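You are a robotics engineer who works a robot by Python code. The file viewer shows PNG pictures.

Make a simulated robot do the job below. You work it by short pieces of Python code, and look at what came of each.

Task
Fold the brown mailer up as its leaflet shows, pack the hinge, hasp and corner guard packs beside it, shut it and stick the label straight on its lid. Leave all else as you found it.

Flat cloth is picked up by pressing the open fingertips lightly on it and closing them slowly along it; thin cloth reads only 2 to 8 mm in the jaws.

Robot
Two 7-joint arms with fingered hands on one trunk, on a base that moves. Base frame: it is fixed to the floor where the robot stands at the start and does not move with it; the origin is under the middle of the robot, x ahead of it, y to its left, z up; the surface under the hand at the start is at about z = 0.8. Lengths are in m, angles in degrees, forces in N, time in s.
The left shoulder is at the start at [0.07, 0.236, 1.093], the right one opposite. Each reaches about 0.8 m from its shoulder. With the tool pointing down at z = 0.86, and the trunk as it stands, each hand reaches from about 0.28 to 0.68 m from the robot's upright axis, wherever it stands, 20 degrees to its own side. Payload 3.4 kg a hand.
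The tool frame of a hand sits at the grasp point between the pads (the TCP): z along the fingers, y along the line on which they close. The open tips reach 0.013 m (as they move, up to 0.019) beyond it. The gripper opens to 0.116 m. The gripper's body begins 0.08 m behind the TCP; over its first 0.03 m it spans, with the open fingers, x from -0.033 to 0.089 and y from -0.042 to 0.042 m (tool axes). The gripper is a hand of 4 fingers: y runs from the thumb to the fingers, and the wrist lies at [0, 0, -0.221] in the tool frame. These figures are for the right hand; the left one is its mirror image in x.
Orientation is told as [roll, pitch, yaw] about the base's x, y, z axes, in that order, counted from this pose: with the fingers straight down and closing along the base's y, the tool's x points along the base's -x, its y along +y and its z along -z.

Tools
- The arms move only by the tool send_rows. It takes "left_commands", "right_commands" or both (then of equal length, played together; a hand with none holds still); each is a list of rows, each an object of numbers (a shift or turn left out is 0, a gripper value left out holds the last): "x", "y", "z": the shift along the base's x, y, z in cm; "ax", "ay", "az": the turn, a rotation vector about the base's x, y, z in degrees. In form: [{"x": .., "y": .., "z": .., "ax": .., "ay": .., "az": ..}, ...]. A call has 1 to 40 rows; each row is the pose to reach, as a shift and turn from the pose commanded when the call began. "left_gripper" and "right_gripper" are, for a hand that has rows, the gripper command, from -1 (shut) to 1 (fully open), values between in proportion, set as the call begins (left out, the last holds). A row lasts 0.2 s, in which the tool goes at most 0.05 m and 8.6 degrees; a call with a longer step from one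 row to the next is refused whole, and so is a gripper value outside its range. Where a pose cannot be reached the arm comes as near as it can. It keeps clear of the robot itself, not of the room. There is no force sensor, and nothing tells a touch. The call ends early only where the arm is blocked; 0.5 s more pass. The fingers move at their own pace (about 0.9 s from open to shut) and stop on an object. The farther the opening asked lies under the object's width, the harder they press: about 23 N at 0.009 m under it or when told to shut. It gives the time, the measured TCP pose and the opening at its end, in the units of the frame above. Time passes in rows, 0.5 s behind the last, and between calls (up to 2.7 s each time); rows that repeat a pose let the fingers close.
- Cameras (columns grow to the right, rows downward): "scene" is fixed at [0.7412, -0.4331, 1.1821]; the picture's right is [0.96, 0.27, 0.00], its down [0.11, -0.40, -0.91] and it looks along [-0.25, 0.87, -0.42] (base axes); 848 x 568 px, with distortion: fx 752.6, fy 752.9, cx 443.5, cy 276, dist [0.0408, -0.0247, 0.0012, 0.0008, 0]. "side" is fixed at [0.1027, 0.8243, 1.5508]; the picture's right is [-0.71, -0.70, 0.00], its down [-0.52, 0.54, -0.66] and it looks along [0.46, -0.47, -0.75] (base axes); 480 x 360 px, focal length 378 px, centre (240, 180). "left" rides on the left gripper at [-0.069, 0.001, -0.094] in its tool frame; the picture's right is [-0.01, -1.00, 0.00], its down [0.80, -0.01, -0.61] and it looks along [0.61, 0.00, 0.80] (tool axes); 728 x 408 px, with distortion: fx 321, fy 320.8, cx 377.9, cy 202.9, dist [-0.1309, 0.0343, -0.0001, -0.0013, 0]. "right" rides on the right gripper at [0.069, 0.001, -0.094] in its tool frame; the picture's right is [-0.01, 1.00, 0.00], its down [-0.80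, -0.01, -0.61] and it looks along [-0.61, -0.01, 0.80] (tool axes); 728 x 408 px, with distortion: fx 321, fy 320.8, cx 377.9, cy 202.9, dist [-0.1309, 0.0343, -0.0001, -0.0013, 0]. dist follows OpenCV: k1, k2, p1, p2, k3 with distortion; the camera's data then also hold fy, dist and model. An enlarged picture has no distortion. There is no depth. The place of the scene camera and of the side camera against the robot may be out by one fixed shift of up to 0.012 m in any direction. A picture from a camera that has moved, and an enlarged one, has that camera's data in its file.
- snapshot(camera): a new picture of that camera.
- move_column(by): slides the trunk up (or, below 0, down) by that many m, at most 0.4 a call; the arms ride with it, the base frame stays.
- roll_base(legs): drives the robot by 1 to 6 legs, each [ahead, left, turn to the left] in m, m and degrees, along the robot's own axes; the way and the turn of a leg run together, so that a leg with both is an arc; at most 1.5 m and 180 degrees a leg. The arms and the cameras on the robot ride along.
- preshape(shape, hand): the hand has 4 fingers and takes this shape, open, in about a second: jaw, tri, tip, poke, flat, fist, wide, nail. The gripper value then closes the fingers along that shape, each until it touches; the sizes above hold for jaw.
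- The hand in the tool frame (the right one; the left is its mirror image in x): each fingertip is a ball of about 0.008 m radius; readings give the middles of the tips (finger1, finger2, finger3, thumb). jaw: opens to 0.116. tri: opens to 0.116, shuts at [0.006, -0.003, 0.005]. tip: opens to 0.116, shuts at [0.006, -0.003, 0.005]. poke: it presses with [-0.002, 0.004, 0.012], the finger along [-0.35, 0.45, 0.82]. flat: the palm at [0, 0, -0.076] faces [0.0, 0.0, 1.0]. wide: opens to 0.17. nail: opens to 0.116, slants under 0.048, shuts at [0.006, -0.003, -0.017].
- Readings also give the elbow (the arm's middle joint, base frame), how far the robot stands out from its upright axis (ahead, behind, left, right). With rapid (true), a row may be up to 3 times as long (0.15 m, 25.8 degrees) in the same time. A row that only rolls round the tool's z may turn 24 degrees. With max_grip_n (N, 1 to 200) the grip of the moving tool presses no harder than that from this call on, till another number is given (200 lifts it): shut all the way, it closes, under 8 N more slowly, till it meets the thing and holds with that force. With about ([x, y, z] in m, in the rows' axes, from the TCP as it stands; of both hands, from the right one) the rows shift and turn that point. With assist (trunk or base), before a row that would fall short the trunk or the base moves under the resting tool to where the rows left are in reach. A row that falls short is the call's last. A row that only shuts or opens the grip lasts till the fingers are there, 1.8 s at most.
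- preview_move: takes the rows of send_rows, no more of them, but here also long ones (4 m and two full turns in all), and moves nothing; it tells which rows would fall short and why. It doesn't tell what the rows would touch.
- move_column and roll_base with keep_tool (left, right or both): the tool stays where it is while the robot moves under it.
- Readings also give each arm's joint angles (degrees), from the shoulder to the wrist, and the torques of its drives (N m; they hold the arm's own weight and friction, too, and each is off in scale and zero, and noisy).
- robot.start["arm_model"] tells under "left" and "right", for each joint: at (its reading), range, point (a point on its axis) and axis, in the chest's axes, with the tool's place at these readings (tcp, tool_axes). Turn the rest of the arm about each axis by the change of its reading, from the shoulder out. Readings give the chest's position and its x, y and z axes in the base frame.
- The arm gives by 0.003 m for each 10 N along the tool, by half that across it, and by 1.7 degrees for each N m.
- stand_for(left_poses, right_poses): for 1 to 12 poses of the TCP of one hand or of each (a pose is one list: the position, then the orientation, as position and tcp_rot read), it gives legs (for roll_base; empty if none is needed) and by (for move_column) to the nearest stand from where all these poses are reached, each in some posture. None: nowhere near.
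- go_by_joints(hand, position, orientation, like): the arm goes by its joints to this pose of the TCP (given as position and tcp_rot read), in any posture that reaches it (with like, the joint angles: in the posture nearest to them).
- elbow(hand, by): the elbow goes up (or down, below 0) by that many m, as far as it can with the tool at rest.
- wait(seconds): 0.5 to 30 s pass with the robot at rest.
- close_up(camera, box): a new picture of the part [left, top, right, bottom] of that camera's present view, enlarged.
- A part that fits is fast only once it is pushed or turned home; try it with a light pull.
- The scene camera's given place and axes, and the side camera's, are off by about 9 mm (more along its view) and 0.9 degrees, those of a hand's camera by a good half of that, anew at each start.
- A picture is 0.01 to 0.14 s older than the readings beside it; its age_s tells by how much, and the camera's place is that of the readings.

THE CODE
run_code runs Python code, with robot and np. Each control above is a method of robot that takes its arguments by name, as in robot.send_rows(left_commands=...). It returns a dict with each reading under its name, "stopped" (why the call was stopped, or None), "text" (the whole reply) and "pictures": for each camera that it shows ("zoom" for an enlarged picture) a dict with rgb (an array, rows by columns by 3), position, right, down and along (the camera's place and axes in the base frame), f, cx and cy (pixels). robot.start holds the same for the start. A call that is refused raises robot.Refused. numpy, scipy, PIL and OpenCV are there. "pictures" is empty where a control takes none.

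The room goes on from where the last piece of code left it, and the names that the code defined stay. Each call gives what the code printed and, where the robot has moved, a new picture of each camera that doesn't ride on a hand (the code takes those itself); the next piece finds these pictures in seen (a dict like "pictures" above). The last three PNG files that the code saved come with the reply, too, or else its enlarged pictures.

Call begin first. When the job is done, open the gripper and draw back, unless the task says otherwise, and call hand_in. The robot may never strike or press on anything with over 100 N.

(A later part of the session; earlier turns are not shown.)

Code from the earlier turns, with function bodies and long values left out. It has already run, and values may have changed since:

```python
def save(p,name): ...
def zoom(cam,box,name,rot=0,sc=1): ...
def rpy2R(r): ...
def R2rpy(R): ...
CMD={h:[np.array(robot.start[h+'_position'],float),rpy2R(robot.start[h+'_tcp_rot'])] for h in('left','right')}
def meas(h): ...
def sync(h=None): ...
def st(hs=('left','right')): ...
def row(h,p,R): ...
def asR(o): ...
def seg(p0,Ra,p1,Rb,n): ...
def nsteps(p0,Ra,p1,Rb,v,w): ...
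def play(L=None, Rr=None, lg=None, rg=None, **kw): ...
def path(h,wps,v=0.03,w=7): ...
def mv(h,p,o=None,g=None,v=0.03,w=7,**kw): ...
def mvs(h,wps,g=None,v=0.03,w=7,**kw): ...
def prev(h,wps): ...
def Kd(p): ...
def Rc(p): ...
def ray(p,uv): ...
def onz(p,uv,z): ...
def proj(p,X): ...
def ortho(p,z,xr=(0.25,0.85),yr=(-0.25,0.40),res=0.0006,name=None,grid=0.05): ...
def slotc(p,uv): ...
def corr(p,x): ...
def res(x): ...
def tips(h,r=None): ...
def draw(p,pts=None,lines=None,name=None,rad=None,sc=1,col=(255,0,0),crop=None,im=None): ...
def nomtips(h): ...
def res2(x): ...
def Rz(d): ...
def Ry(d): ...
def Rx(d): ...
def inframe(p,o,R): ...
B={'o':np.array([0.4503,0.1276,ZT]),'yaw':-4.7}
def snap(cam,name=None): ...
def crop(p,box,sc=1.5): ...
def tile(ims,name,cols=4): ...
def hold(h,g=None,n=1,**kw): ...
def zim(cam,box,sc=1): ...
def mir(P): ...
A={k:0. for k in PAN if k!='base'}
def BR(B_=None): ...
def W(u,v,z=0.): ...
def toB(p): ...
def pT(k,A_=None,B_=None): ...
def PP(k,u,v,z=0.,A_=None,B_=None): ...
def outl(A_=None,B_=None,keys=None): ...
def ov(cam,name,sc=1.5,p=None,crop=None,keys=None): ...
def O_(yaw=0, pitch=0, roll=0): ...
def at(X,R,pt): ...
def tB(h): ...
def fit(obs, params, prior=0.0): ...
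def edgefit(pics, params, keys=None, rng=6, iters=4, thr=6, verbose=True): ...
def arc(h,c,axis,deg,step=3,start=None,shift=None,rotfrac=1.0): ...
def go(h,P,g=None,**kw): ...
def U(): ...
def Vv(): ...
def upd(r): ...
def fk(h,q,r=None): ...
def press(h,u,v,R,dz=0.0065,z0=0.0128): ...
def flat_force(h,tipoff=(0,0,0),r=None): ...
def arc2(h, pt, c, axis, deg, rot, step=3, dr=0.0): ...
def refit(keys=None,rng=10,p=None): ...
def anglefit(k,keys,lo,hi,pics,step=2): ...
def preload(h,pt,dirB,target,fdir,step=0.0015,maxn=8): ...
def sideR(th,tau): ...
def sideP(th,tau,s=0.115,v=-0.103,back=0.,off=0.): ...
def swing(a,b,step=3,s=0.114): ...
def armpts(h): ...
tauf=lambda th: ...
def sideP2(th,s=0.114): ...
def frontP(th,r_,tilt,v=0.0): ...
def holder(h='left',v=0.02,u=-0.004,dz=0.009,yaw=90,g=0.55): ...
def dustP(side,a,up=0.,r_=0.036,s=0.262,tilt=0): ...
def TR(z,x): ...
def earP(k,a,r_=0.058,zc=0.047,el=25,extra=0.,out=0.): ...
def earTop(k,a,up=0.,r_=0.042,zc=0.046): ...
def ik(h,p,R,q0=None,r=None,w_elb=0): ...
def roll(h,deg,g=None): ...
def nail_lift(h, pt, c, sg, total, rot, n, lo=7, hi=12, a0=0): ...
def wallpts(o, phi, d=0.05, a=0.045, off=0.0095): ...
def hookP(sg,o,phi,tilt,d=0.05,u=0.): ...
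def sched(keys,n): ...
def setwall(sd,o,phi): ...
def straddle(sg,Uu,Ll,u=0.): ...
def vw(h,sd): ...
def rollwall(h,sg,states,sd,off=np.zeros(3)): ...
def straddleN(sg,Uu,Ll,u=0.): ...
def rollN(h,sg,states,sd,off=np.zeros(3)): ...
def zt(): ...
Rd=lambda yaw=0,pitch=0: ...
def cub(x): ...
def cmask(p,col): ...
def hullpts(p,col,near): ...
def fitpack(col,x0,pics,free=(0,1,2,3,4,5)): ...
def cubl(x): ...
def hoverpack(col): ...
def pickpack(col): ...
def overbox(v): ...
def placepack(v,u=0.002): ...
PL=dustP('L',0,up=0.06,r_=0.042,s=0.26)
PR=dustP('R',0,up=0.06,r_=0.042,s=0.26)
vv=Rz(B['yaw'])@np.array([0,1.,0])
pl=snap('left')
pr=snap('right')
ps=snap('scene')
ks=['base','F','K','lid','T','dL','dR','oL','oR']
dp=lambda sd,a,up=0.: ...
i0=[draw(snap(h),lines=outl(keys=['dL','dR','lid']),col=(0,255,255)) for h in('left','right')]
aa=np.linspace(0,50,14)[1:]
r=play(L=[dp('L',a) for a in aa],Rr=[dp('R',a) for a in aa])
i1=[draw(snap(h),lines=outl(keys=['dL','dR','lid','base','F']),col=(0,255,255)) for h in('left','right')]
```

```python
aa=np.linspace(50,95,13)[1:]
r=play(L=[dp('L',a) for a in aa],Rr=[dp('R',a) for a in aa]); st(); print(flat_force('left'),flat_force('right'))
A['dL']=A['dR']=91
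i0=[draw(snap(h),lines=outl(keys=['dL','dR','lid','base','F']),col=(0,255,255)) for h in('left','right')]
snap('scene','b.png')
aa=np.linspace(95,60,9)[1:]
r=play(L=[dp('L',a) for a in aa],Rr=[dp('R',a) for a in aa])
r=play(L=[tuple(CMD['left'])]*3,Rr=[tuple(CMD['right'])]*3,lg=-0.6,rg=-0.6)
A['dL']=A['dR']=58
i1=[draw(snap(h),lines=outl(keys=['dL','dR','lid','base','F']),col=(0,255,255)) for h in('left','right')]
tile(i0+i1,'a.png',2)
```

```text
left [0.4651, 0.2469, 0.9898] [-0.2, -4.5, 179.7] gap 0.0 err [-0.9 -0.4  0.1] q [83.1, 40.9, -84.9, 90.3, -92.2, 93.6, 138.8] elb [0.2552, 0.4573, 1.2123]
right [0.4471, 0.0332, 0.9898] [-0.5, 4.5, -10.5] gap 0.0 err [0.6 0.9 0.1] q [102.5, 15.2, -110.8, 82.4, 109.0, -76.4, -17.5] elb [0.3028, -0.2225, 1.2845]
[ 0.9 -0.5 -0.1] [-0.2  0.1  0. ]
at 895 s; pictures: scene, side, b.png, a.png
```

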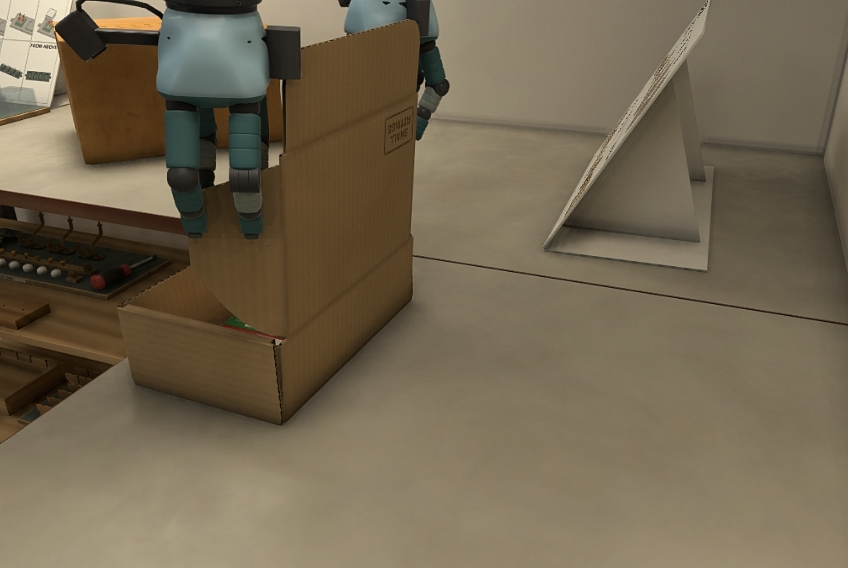

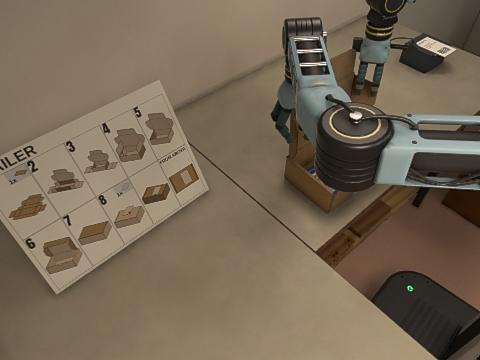

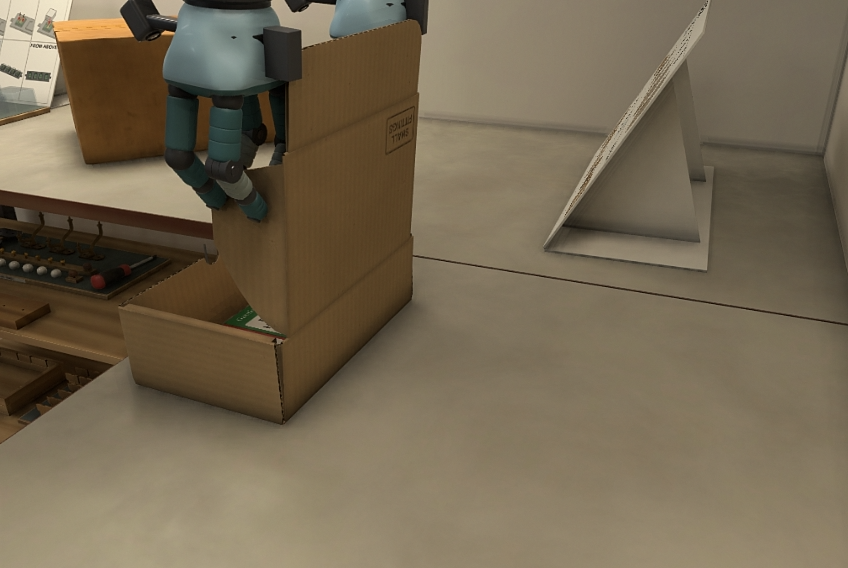

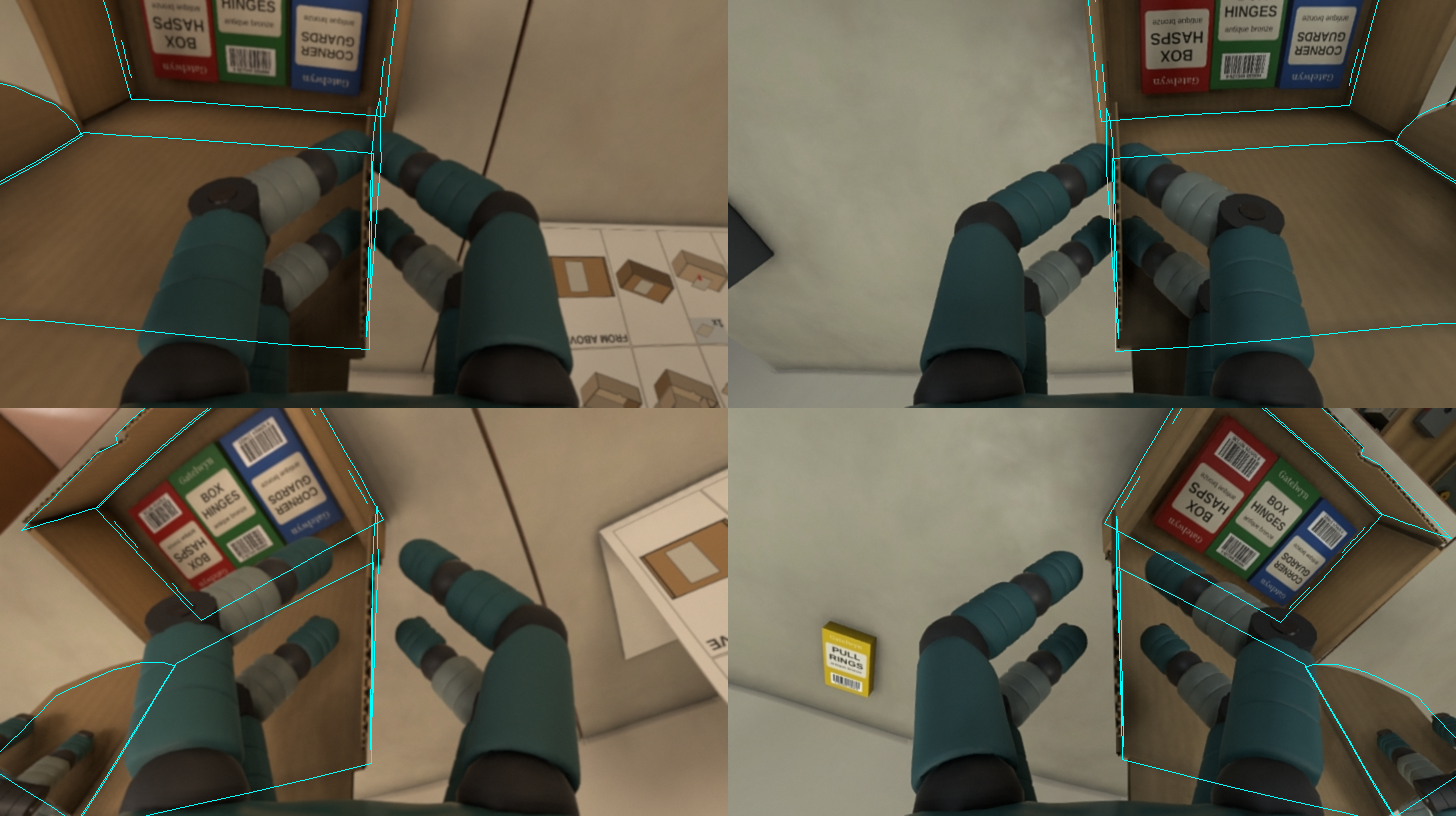

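```python
play(L=path('left',[dp('L',60,0.05)],0.015),Rr=path('right',[dp('R',60,0.05)],0.015)); sync()
uu=Rz(B['yaw'])@np.array([1.,0,0])
play(L=path('left',[(CMD['left'][0]-uu*0.04+vv*0.03,CMD['left'][1]),(W(-0.04,0.12,0.2),O_(180)),(W(-0.04,0.12,0.115),O_(180))],0.025),Rr=path('right',[(CMD['right'][0]-uu*0.03-vv*0.06+[0,0,0.03],CMD['right'][1])],0.025),lg=-0.3); sync(); st()
pl=snap('left'); pr=snap('right'); ps=snap('scene')
ks=['base','F','K','lid','T','dL','dR','oL','oR','sL','sR']
tile([draw(pl,lines=outl(keys=ks),col=(0,255,255)),draw(pr,lines=outl(keys=ks),col=(0,255,255))],'a.png',2)
draw(ps,lines=outl(keys=ks),col=(0,255,255),name='b.png',sc=2,crop=(80,0,500,460))
```

```text
left [0.3756, 0.2672, 0.9182] [0.3, 0.2, 174.7] gap 0.0399 err [0. 0. 0.] q [74.0, 57.6, -90.1, 116.8, -103.9, 81.5, 144.8] elb [0.2007, 0.5124, 1.1897]
right [0.4226, -0.0489, 1.0692] [2.2, 3.8, 24.9] gap 0.0243 err [0. 0. 0.] q [110.6, 33.9, -105.7, 98.3, 110.3, -85.7, -53.8] elb [0.2674, -0.3042, 1.3159]
at 899 s; pictures: scene, side, a.png, b.png
```

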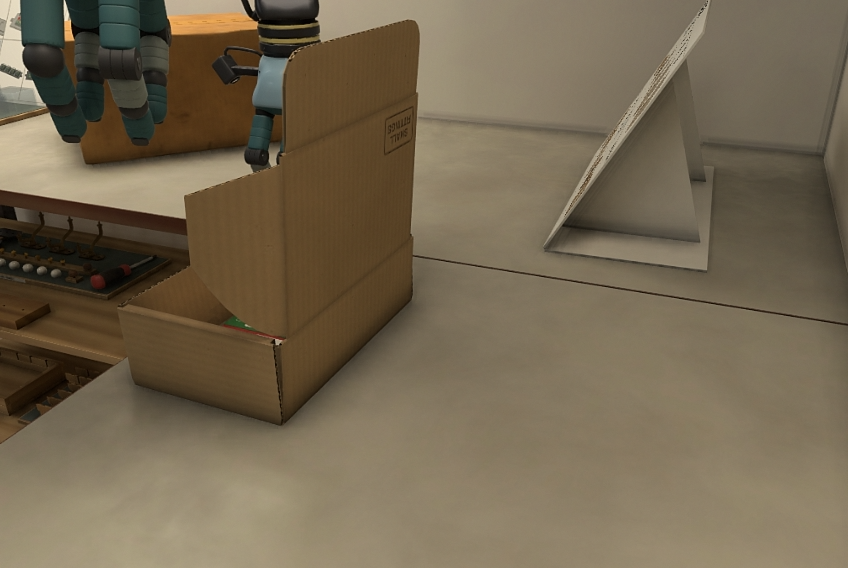

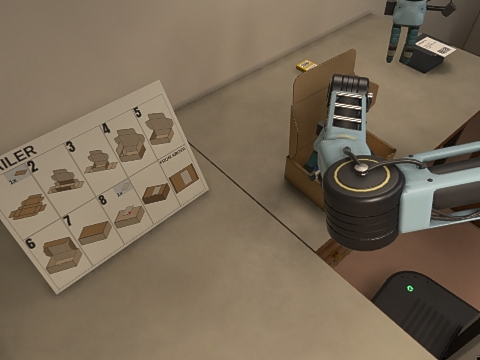

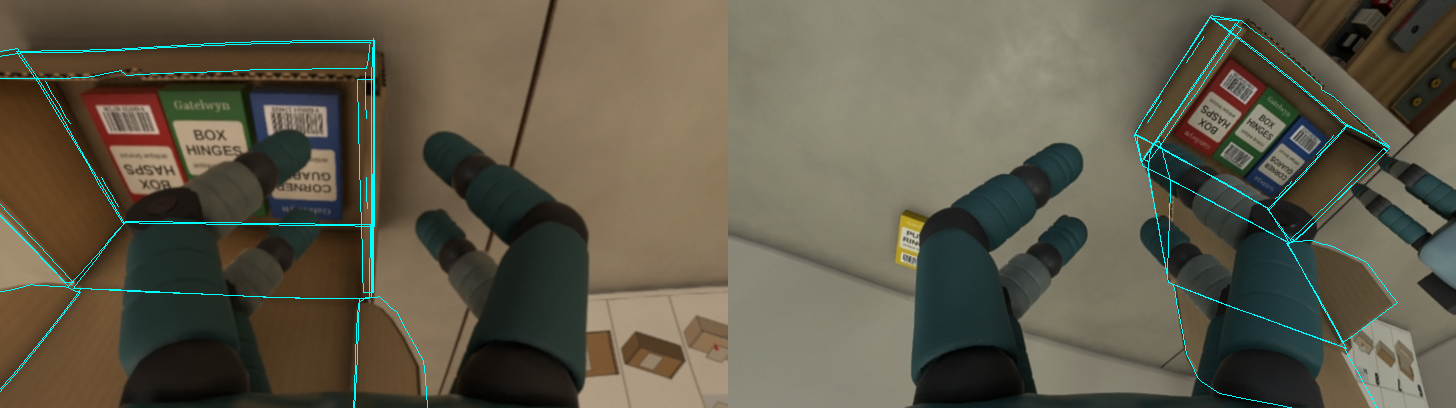

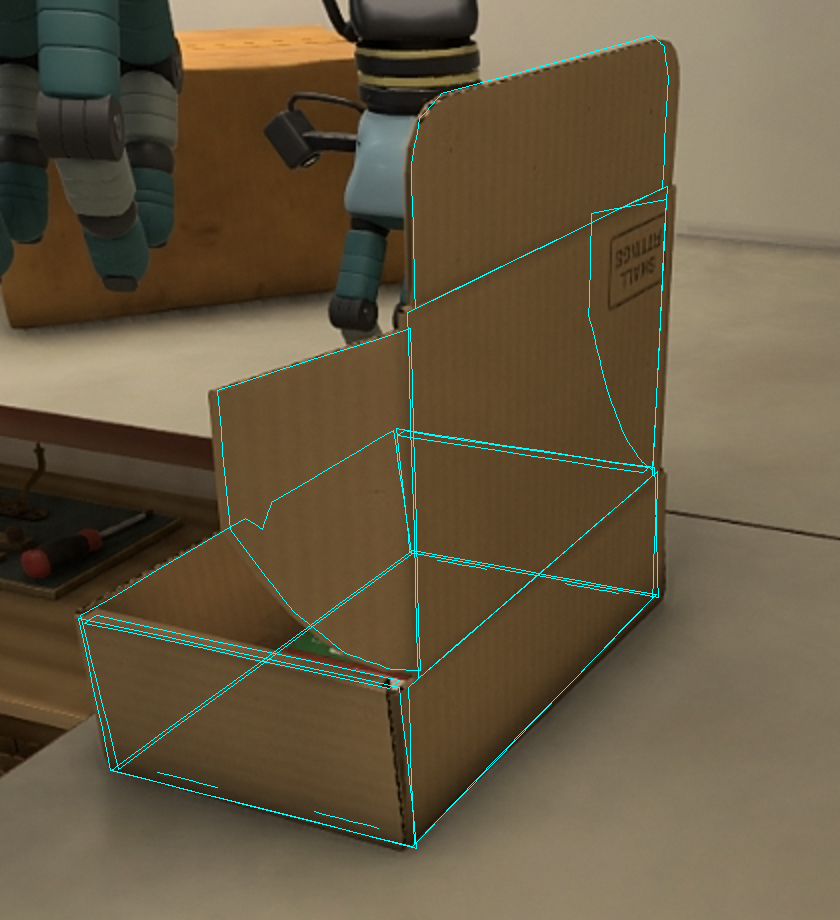

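```python
B['o']=B['o']+np.array([0.0005,0.0015,0]); B['yaw']=-5.7; A['dL']=57;A['dR']=56
uu=Rz(B['yaw'])@np.array([1.,0,0]); vv=Rz(B['yaw'])@np.array([0,1.,0])
mv('left',W(-0.04,0.119,0.058),O_(180),v=0.012); r=hold('left',-1,4,max_grip_n=23); print(r['left_finger_gap'],tB('left'),flat_force('left')); mv('left',CMD['left'][0]-[0,0,0.003],v=0.003)
def tuckP(tau,up=0.,r0=0.046,v0=0.,psi=45):
    A_=dict(A); A_['T']=tau; Rp,t=pT('T',A_); er,ev=Rp[:,0],Rp[:,1]; X=t+Rp@np.array([0.302+r0+up,v0,-0.0015]); c,s=np.cos(np.radians(psi)),np.sin(np.radians(psi))
    z=-er*c+ev*s; x=er*s+ev*c; R=np.c_[x,np.cross(z,x),z]; return (X-z*0.004,R)
P=tuckP(0,0.06); print(np.round(toB(P[0]),3))
prev('right',[(W(0.02,-0.16,0.34),O_(-45)),P,tuckP(0),tuckP(35),tuckP(70),tuckP(110)])
```

```text
0.0066 [[-0.059   0.109   0.0527]
 [-0.0207  0.1082  0.053 ]
 [-0.0208  0.1271  0.0528]
 [-0.058   0.1282  0.0527]] [ 0.1 -0.4 -0. ]
[ 0.103 -0.003  0.332]
every row is in reach
right fingertips at the last pose, as now bent (base frame): [[0.436, 0.156, 1.029], [0.46, 0.128, 1.037], [0.471, 0.127, 0.999], [0.447, 0.156, 0.991]]
at 904 s; pictures: scene, side
```

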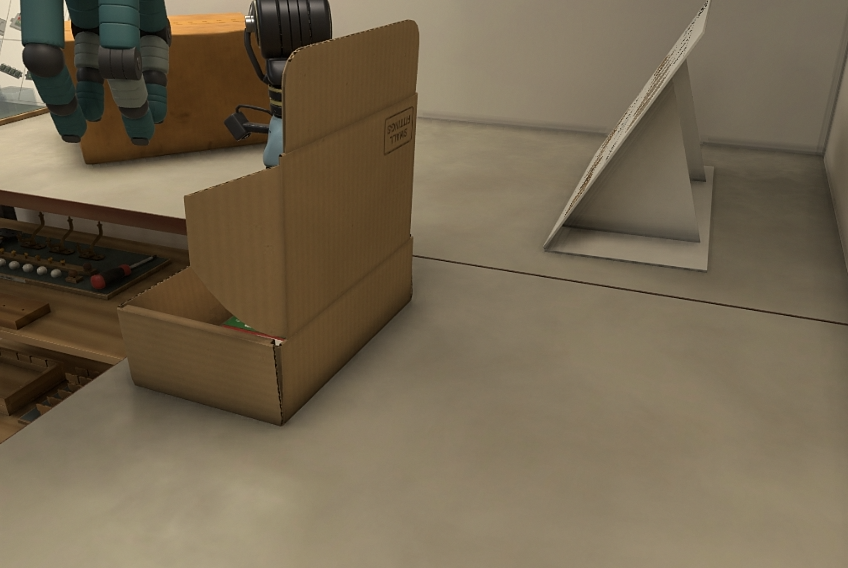

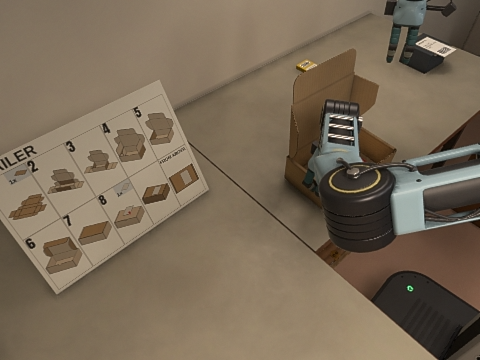

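```python
tp=lambda tau,up=0.: tuckP(tau,up,v0=-0.008)
mvs('right',[(W(0.02,-0.17,0.35),O_(-45)),(W(0.08,-0.08,0.36),O_(-90,0,20)),tp(0,0.065)],g=-0.3,v=0.025); sync('right'); st(['right'])
pr=snap('right'); draw(pr,lines=outl(keys=ks),col=(0,255,255),name='a.png',sc=1.6)
```

```text
right [0.5057, 0.1243, 1.1404] [-6.5, 44.8, -100.6] gap 0.041 err [0. 0. 0.] q [104.1, 23.5, -100.4, 77.0, 134.8, -53.8, 49.4] elb [0.2906, -0.2586, 1.2978]
at 909 s; pictures: scene, side, a.png
```

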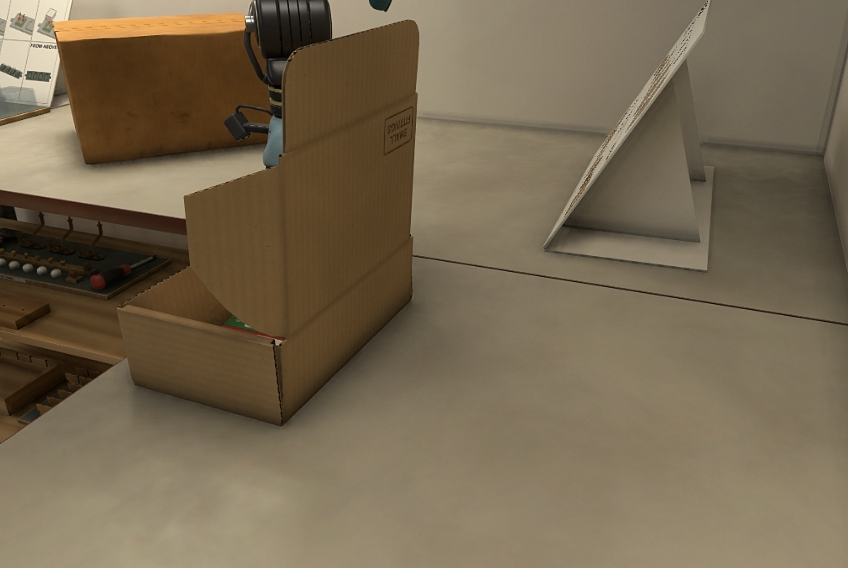

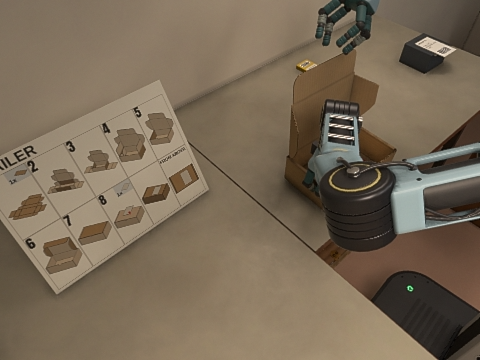

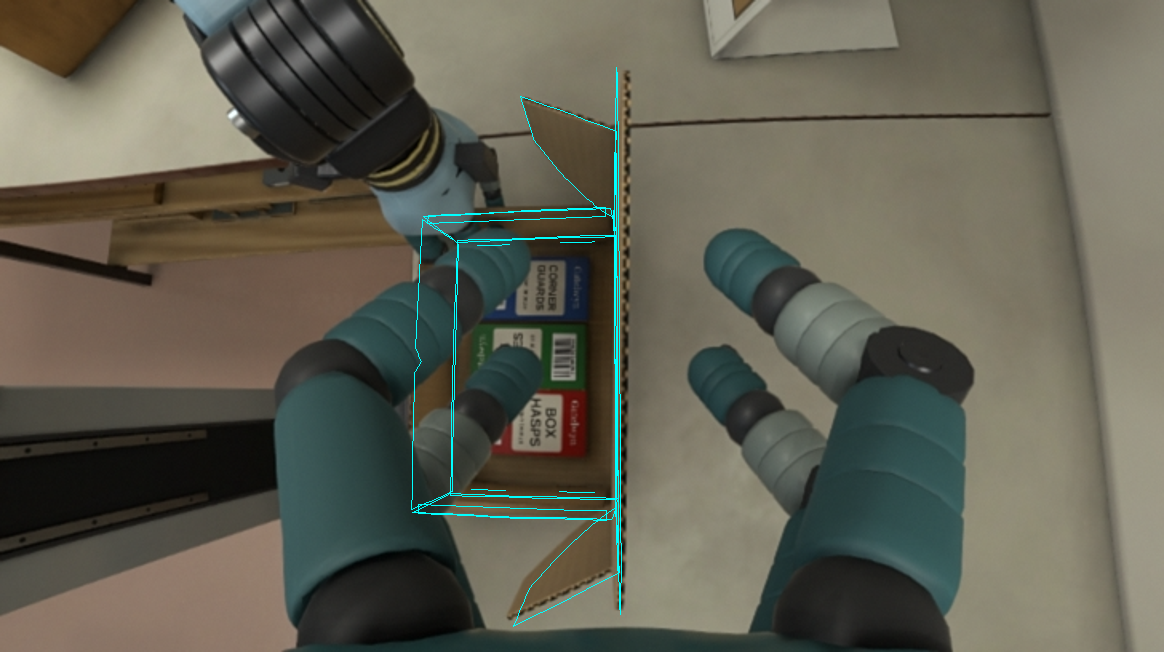

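```python
A['lid']=-0.8
mvs('right',[tp(0,0.0)],v=0.01); r=hold('right',-1,4,max_grip_n=40); print(flat_force('right'),r['right_finger_gap'])
i0=draw(snap('right'),lines=outl(keys=['T','lid','dL','dR']),col=(0,255,255))
go('right',[tp(a) for a in np.linspace(0,55,16)[1:]]); st(); print(flat_force('right'),flat_force('left'))
A['T']=48; i1=draw(snap('right'),lines=outl(keys=['T','lid','dL','dR']),col=(0,255,255)); tile([i0,i1],'a.png',2)
ov('scene','b.png',sc=1.5,keys=ks)
```

```text
[1.4 0.7 0.6] 0.0007
left [0.3795, 0.268, 0.8597] [-0.1, -0.2, 174.4] gap 0.0063 err [ 0.7 -0.2  2.7] q [68.1, 53.9, -93.1, 110.0, -109.7, 75.5, 143.1] elb [0.2028, 0.5031, 1.1687]
right [0.4606, 0.1303, 1.0595] [59.4, 27.0, -58.1] gap 0.0005 err [-2.4  1.   2.6] q [97.1, 32.9, -111.7, 120.0, 16.9, -37.4, 115.9] elb [0.2799, -0.2993, 1.2591]
[ 0.9 -3.6 -4.5] [-0.8  0.2  0. ]
at 918 s; pictures: scene, side, a.png, b.png
```

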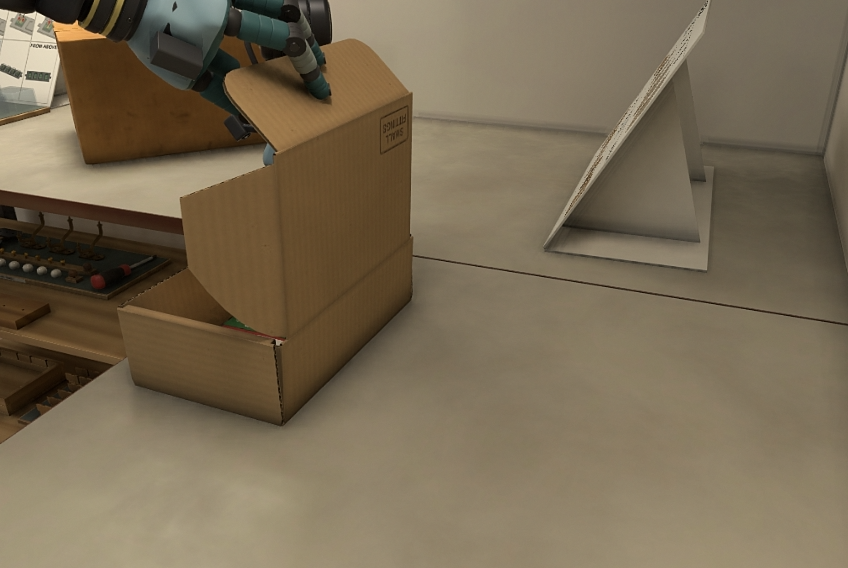

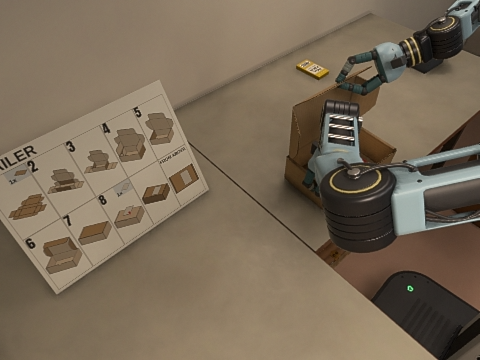

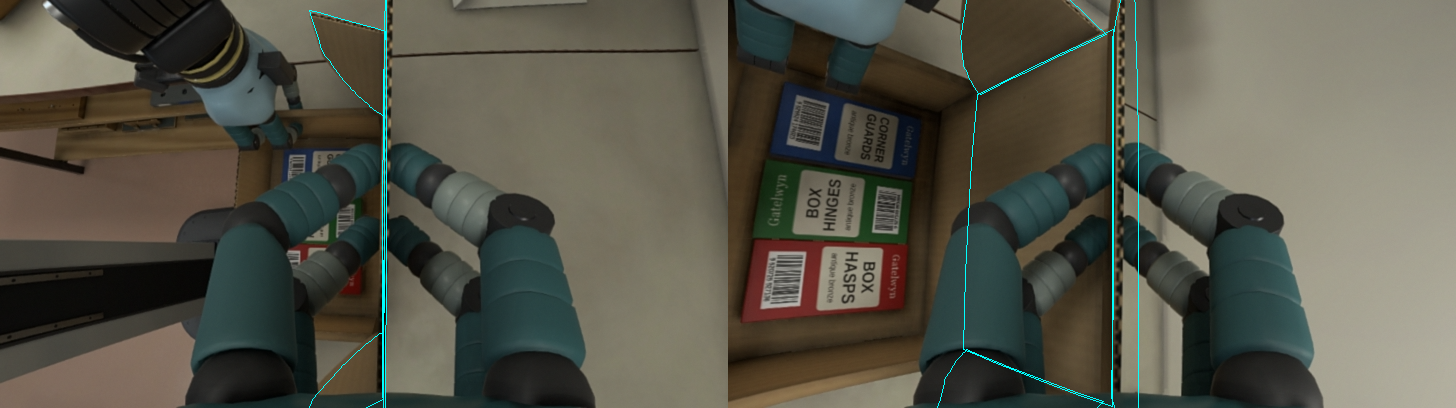

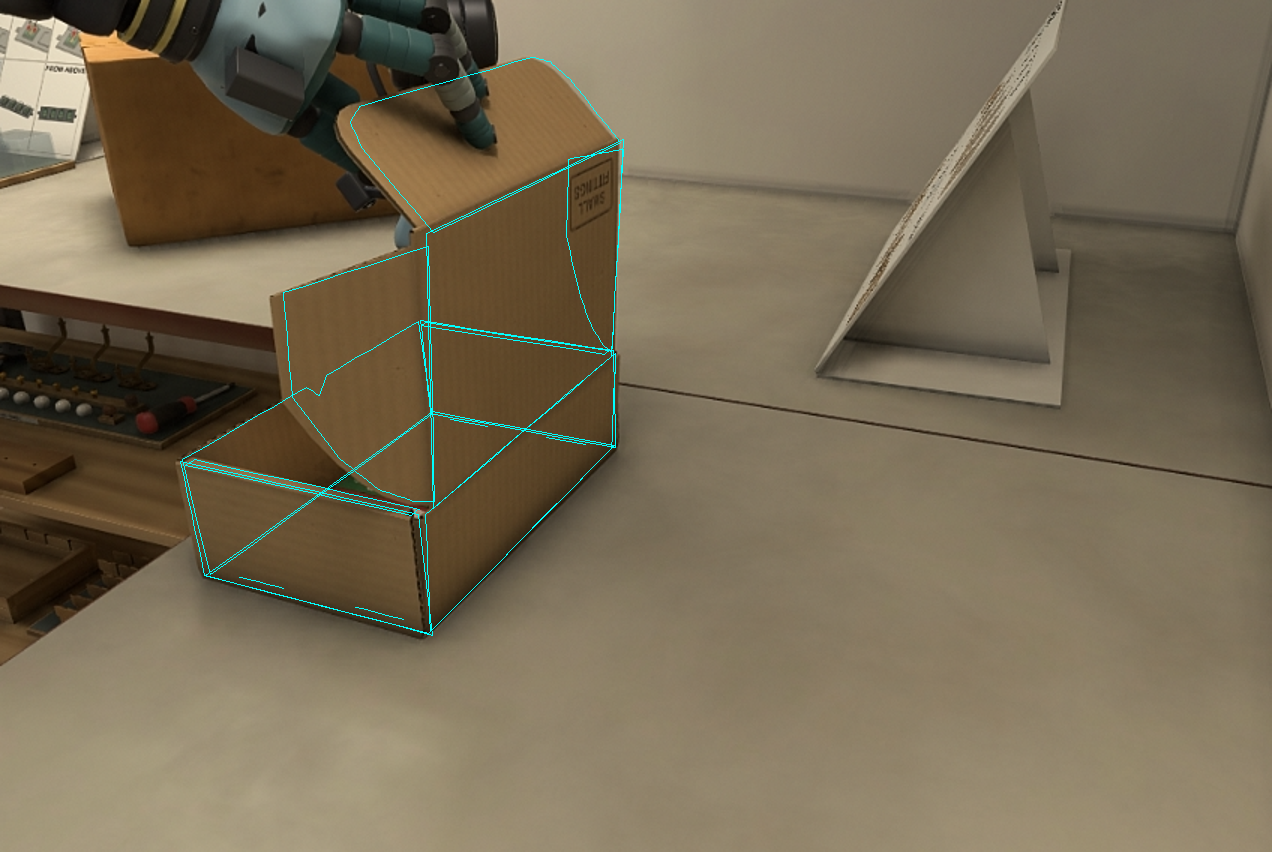

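```python
go('right',[tp(a) for a in np.linspace(55,80,8)[1:]]); st(['right']); print(flat_force('right'))
go('right',[tp(a) for a in np.linspace(80,103,8)[1:]]); st(['right']); print(flat_force('right'))
A['T']=100; i0=draw(snap('right'),lines=outl(keys=['T','lid','dL','dR']),col=(0,255,255)); ov('scene','b.png',sc=1.2,keys=ks)
go('right',[tp(a) for a in np.linspace(103,66,11)[1:]]); hold('right',-0.5,4)
A['T']=65; i1=draw(snap('right'),lines=outl(keys=['T','lid','dL','dR']),col=(0,255,255)); tile([i0,i1],'a.png',2)
```

```text
right [0.4506, 0.1317, 1.0384] [79.7, 10.3, -51.4] gap 0.0004 err [-2.6  1.4  0.2] q [81.8, 31.3, -113.5, 120.6, -23.2, -53.0, 117.5] elb [0.2809, -0.293, 1.1938]
[-0.1 -1.1 -4.9]
right [0.45, 0.1319, 1.0188] [95.9, -6.1, -50.7] gap 0.0004 err [-1.9  1.5 -0. ] q [72.9, 26.4, -119.5, 109.5, -53.6, -62.8, 119.1] elb [0.2741, -0.2748, 1.1496]
[-0.2  1.3 -7.4]
at 926 s; pictures: scene, side, b.png, a.png
```

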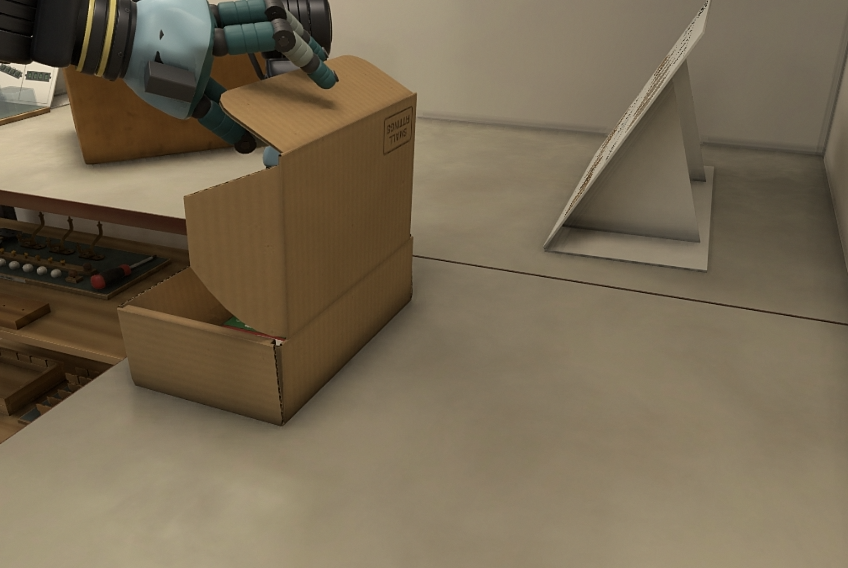

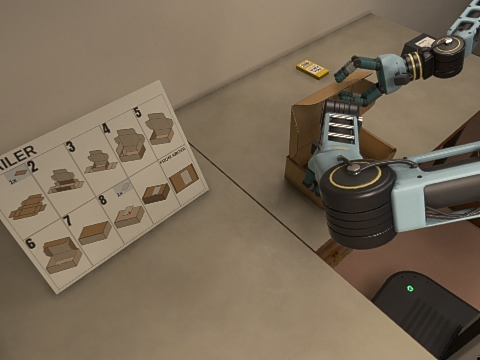

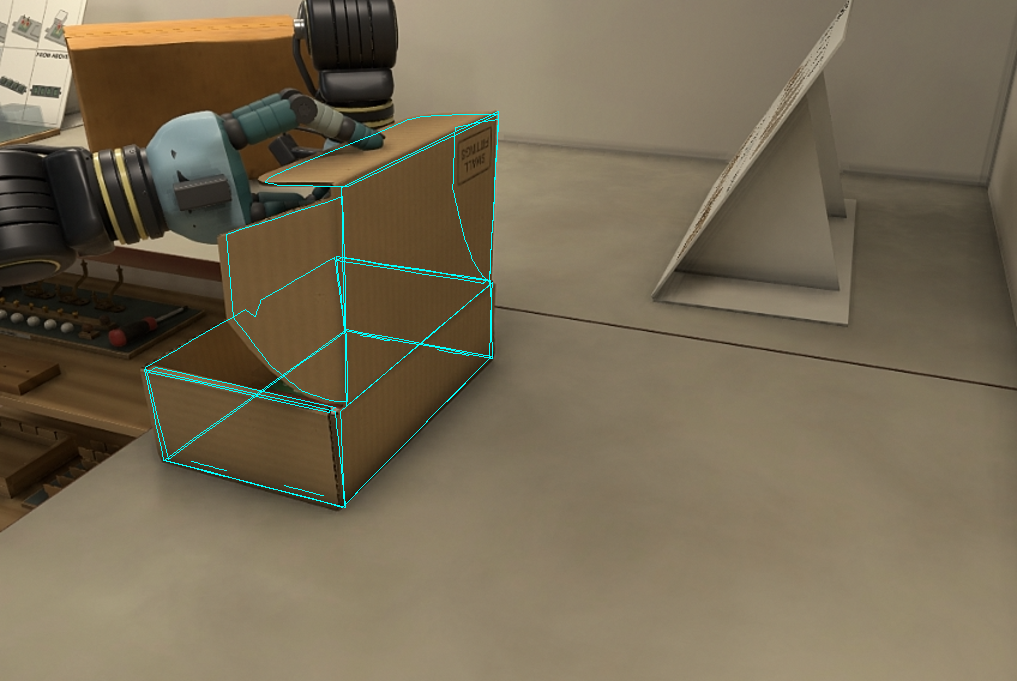

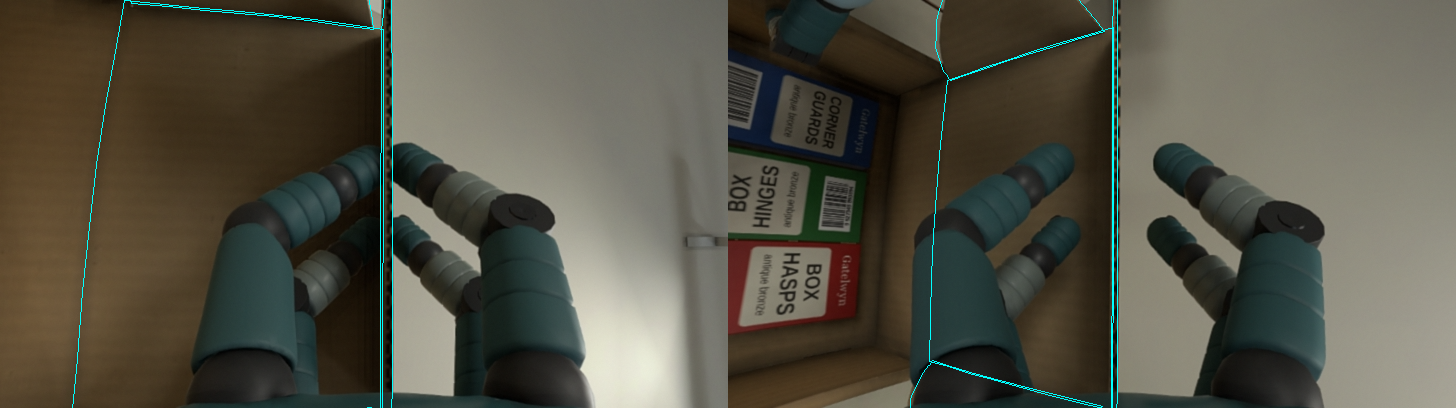

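```python
R=CMD['right'][1]; mv('right',CMD['right'][0]-R[:,2]*0.09,v=0.015)
mv('left',CMD['left'][0]+[0,0,0.002],v=0.003); hold('left',-0.3,3); mv('left',W(-0.045,0.12,0.12),v=0.015); mv('left',W(-0.05,0.23,0.2),O_(150),v=0.03); sync()
def capP(sg,tot,dv=0.,K=None,vA=0.1157,dA=0.043,s=0.108,lean=12):
    # tot = K + lid; returns hand pose for the corner straddle
    A_=dict(A); A_['K']=K if K is not None else np.interp(tot,[86,100],[A['K'],89.5]); A_['lid']=tot-A_['K']; Rp,t=pT('lid',A_)
    Aa=np.array([0.1525+s,sg*(vA+dv),dA-0.0015]); Bk=Aa+[0,-sg*0.031,-0.0555]
    y=(Bk-Aa); L=np.linalg.norm(y); y/=L; o=np.cross([1.,0,0],y); o*=np.sign(o[1]*sg)   # outward, square to the jaw line
    l=np.radians(lean); z=-np.array([1.,0,0])*np.cos(l)-o*np.sin(l); oo=o*np.cos(l)-np.array([1.,0,0])*np.sin(l)
    x=oo if sg<0 else -oo; Rl=np.c_[x,np.cross(z,x),z]; c=(Aa+Bk)/2+oo*0.019-z*0.005
    return (t+Rp@c,Rp@Rl)
gC=(np.hypot(0.031,0.0555)-0.016)/0.058-1; print(gC)
for h,sg in(('left',1),('right',-1)):
    print(np.round(toB(capP(sg,85.2,0.08)[0]),3))
    pre=[(W(-0.04,-0.2,0.27),O_(-20)),(W(0.0,-0.23,0.22),O_(60))] if sg<0 else []
    prev(h,pre+[capP(sg,85.2,0.08),capP(sg,85.2),capP(sg,110),capP(sg,130),capP(sg,147)])
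st()
```

```text
-0.17981333375146302
[0.086 0.197 0.183]
every row is in reach
left fingertips at the last pose, as now bent (base frame): [[0.403, 0.293, 0.913], [0.384, 0.262, 0.903], [0.408, 0.232, 0.945], [0.427, 0.262, 0.955]]
[ 0.086 -0.197  0.183]
right hand would fall short: row 5, 6 (row 5: the arm would meet the robot's body; short by 0.006 m and 40.0 degrees; another posture of the arm reaches the last pose; with assist the robot looks for a place from which the rows are in reach)
right fingertips at the last pose, as now bent (base frame): [[0.377, 0.004, 0.918], [0.364, 0.038, 0.907], [0.388, 0.057, 0.94], [0.401, 0.025, 0.951]]
left [0.3801, 0.3804, 1.002] [0.3, 0.0, 144.1] gap 0.0419 err [0. 0. 0.] q [80.2, 75.6, -82.3, 116.6, -92.9, 89.5, 94.8] elb [0.1277, 0.5564, 1.2292]
right [0.3955, 0.0735, 1.0777] [68.7, 19.9, -54.4] gap 0.0285 err [0. 0. 0.] q [93.3, 48.9, -114.2, 141.4, -2.4, -48.9, 114.1] elb [0.2352, -0.3617, 1.2421]
at 933 s; pictures: scene, side
```

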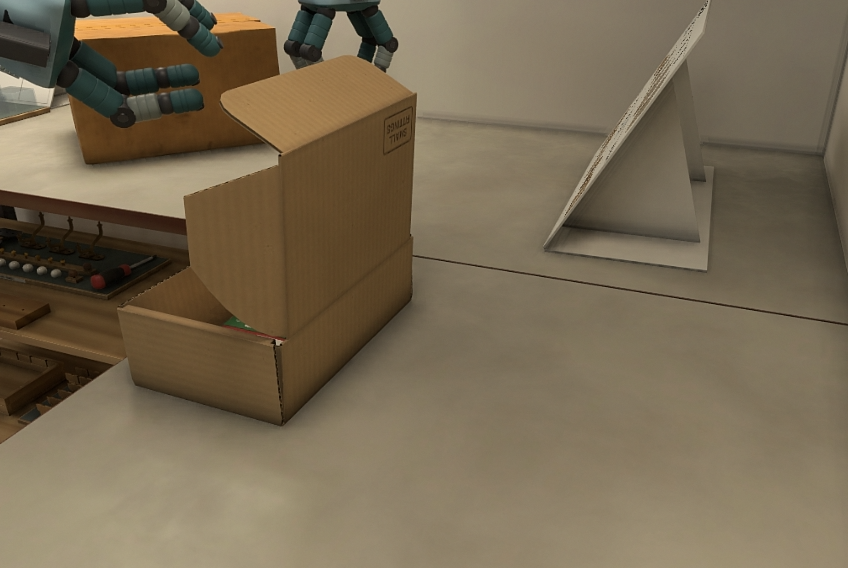

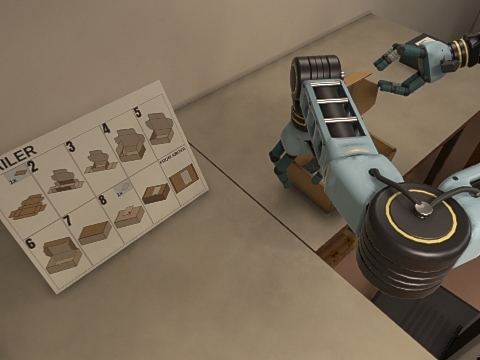

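```python
def cp(sg,*a,**k):
    p,R=capP(sg,*a,**k)
    return (p,R) if sg>0 else (p,R@np.diag([-1.,-1,1]))
pre=[(W(-0.02,-0.17,0.28),O_(-60,0,15)),(W(0.05,-0.22,0.24),O_(-60,0,10))]
prev('right',pre+[cp(-1,85.2,0.08),cp(-1,85.2),cp(-1,110),cp(-1,130),cp(-1,147)])
for tot in (85.2,110,130,147):
    for sg in(1,-1):
        p,R=cp(sg,tot); cam=p+R@np.array([-sg*0.08,0,-0.09]); print(tot,sg,'tcp',np.round(toB(p),3),'wrist',np.round(toB(p-R[:,2]*0.221),3),'cam',np.round(toB(cam),3))
```

```text
every row is in reach
right fingertips at the last pose, as now bent (base frame): [[0.388, 0.058, 0.941], [0.402, 0.024, 0.951], [0.378, 0.004, 0.918], [0.365, 0.037, 0.907]]
85.2 1 tcp [0.086 0.117 0.183] wrist [0.127 0.157 0.397] cam [0.139 0.202 0.251]
85.2 -1 tcp [ 0.086 -0.117  0.183] wrist [ 0.127 -0.157  0.397] cam [ 0.066 -0.065  0.29 ]
110 1 tcp [0.036 0.117 0.175] wrist [-0.017  0.157  0.386] cam [0.056 0.202 0.258]
110 -1 tcp [ 0.036 -0.117  0.175] wrist [-0.017 -0.157  0.386] cam [-0.028 -0.065  0.264]
130 1 tcp [0.004 0.117 0.155] wrist [-0.118  0.157  0.335] cam [-0.006  0.202  0.24 ]
130 -1 tcp [ 0.004 -0.117  0.155] wrist [-0.118 -0.157  0.335] cam [-0.086 -0.065  0.216]
147 1 tcp [-0.017  0.117  0.129] wrist [-0.186  0.157  0.266] cam [-0.051  0.202  0.208]
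147 -1 tcp [-0.017 -0.117  0.129] wrist [-0.186 -0.157  0.266] cam [-0.12  -0.065  0.162]
at 933 s; pictures: scene, side
```

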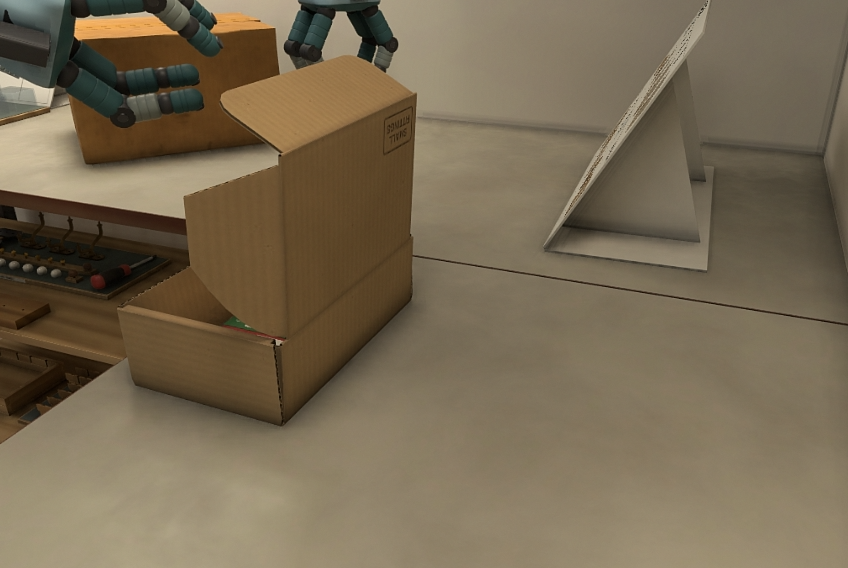

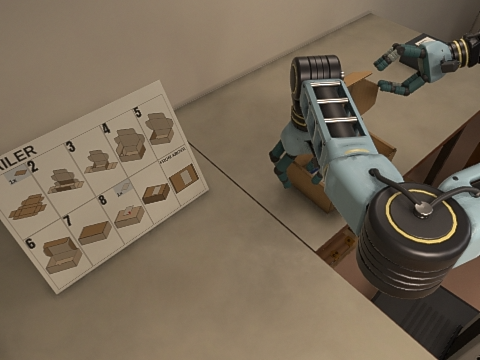

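```python
A['dL']=59;A['dR']=59
play(L=path('left',[(W(0.02,0.225,0.2),O_(90)),cp(1,85.2,0.075)],0.025),Rr=path('right',pre+[cp(-1,85.2,0.075)],0.025),lg=gC,rg=gC); sync(); st()
play(L=path('left',[cp(1,85.2,0.052)],0.008),Rr=path('right',[cp(-1,85.2,0.052)],0.008)); st(); print(tB('left'),tB('right'))
pl=snap('left'); pr=snap('right'); ps=snap('scene')
tile([draw(pl,lines=outl(keys=ks),col=(0,255,255)),draw(pr,lines=outl(keys=ks),col=(0,255,255))],'a.png',2)
draw(ps,lines=outl(keys=ks),col=(0,255,255),name='b.png',sc=2,crop=(80,0,500,460))
```

```text
left [0.5124, 0.3293, 0.986] [3.9, 14.1, 56.2] gap 0.0477 err [0. 0. 0.] q [81.8, 40.2, -82.1, 63.2, -83.8, 95.9, -11.3] elb [0.2605, 0.4539, 1.2084]
right [0.4746, -0.0532, 0.9866] [-4.3, 14.3, -67.2] gap 0.0469 err [0. 0. 0.] q [106.4, 28.8, -120.7, 80.8, 124.4, -70.0, 16.5] elb [0.2818, -0.2875, 1.2921]
left [0.51, 0.304, 0.9851] [4.3, 14.5, 56.3] gap 0.0477 err [ 0.6 -1.7 -0.2] q [81.7, 38.5, -83.0, 64.7, -83.0, 94.9, -8.1] elb [0.2636, 0.4459, 1.2104]
right [0.4755, -0.0312, 0.9845] [-4.4, 14.2, -67.7] gap 0.0469 err [-0.3  0.1 -0.8] q [104.8, 25.3, -119.7, 78.6, 124.3, -69.4, 18.5] elb [0.2857, -0.2673, 1.2936]
[[0.0663 0.199  0.1772]
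 [0.0497 0.1663 0.1868]
 [0.1052 0.136  0.1817]
 [0.1221 0.1668 0.1723]] [[ 0.104  -0.1365  0.181 ]
 [ 0.1217 -0.1691  0.1704]
 [ 0.066  -0.2003  0.1756]
 [ 0.0483 -0.1681  0.1849]]
at 938 s; pictures: scene, side, a.png, b.png
```

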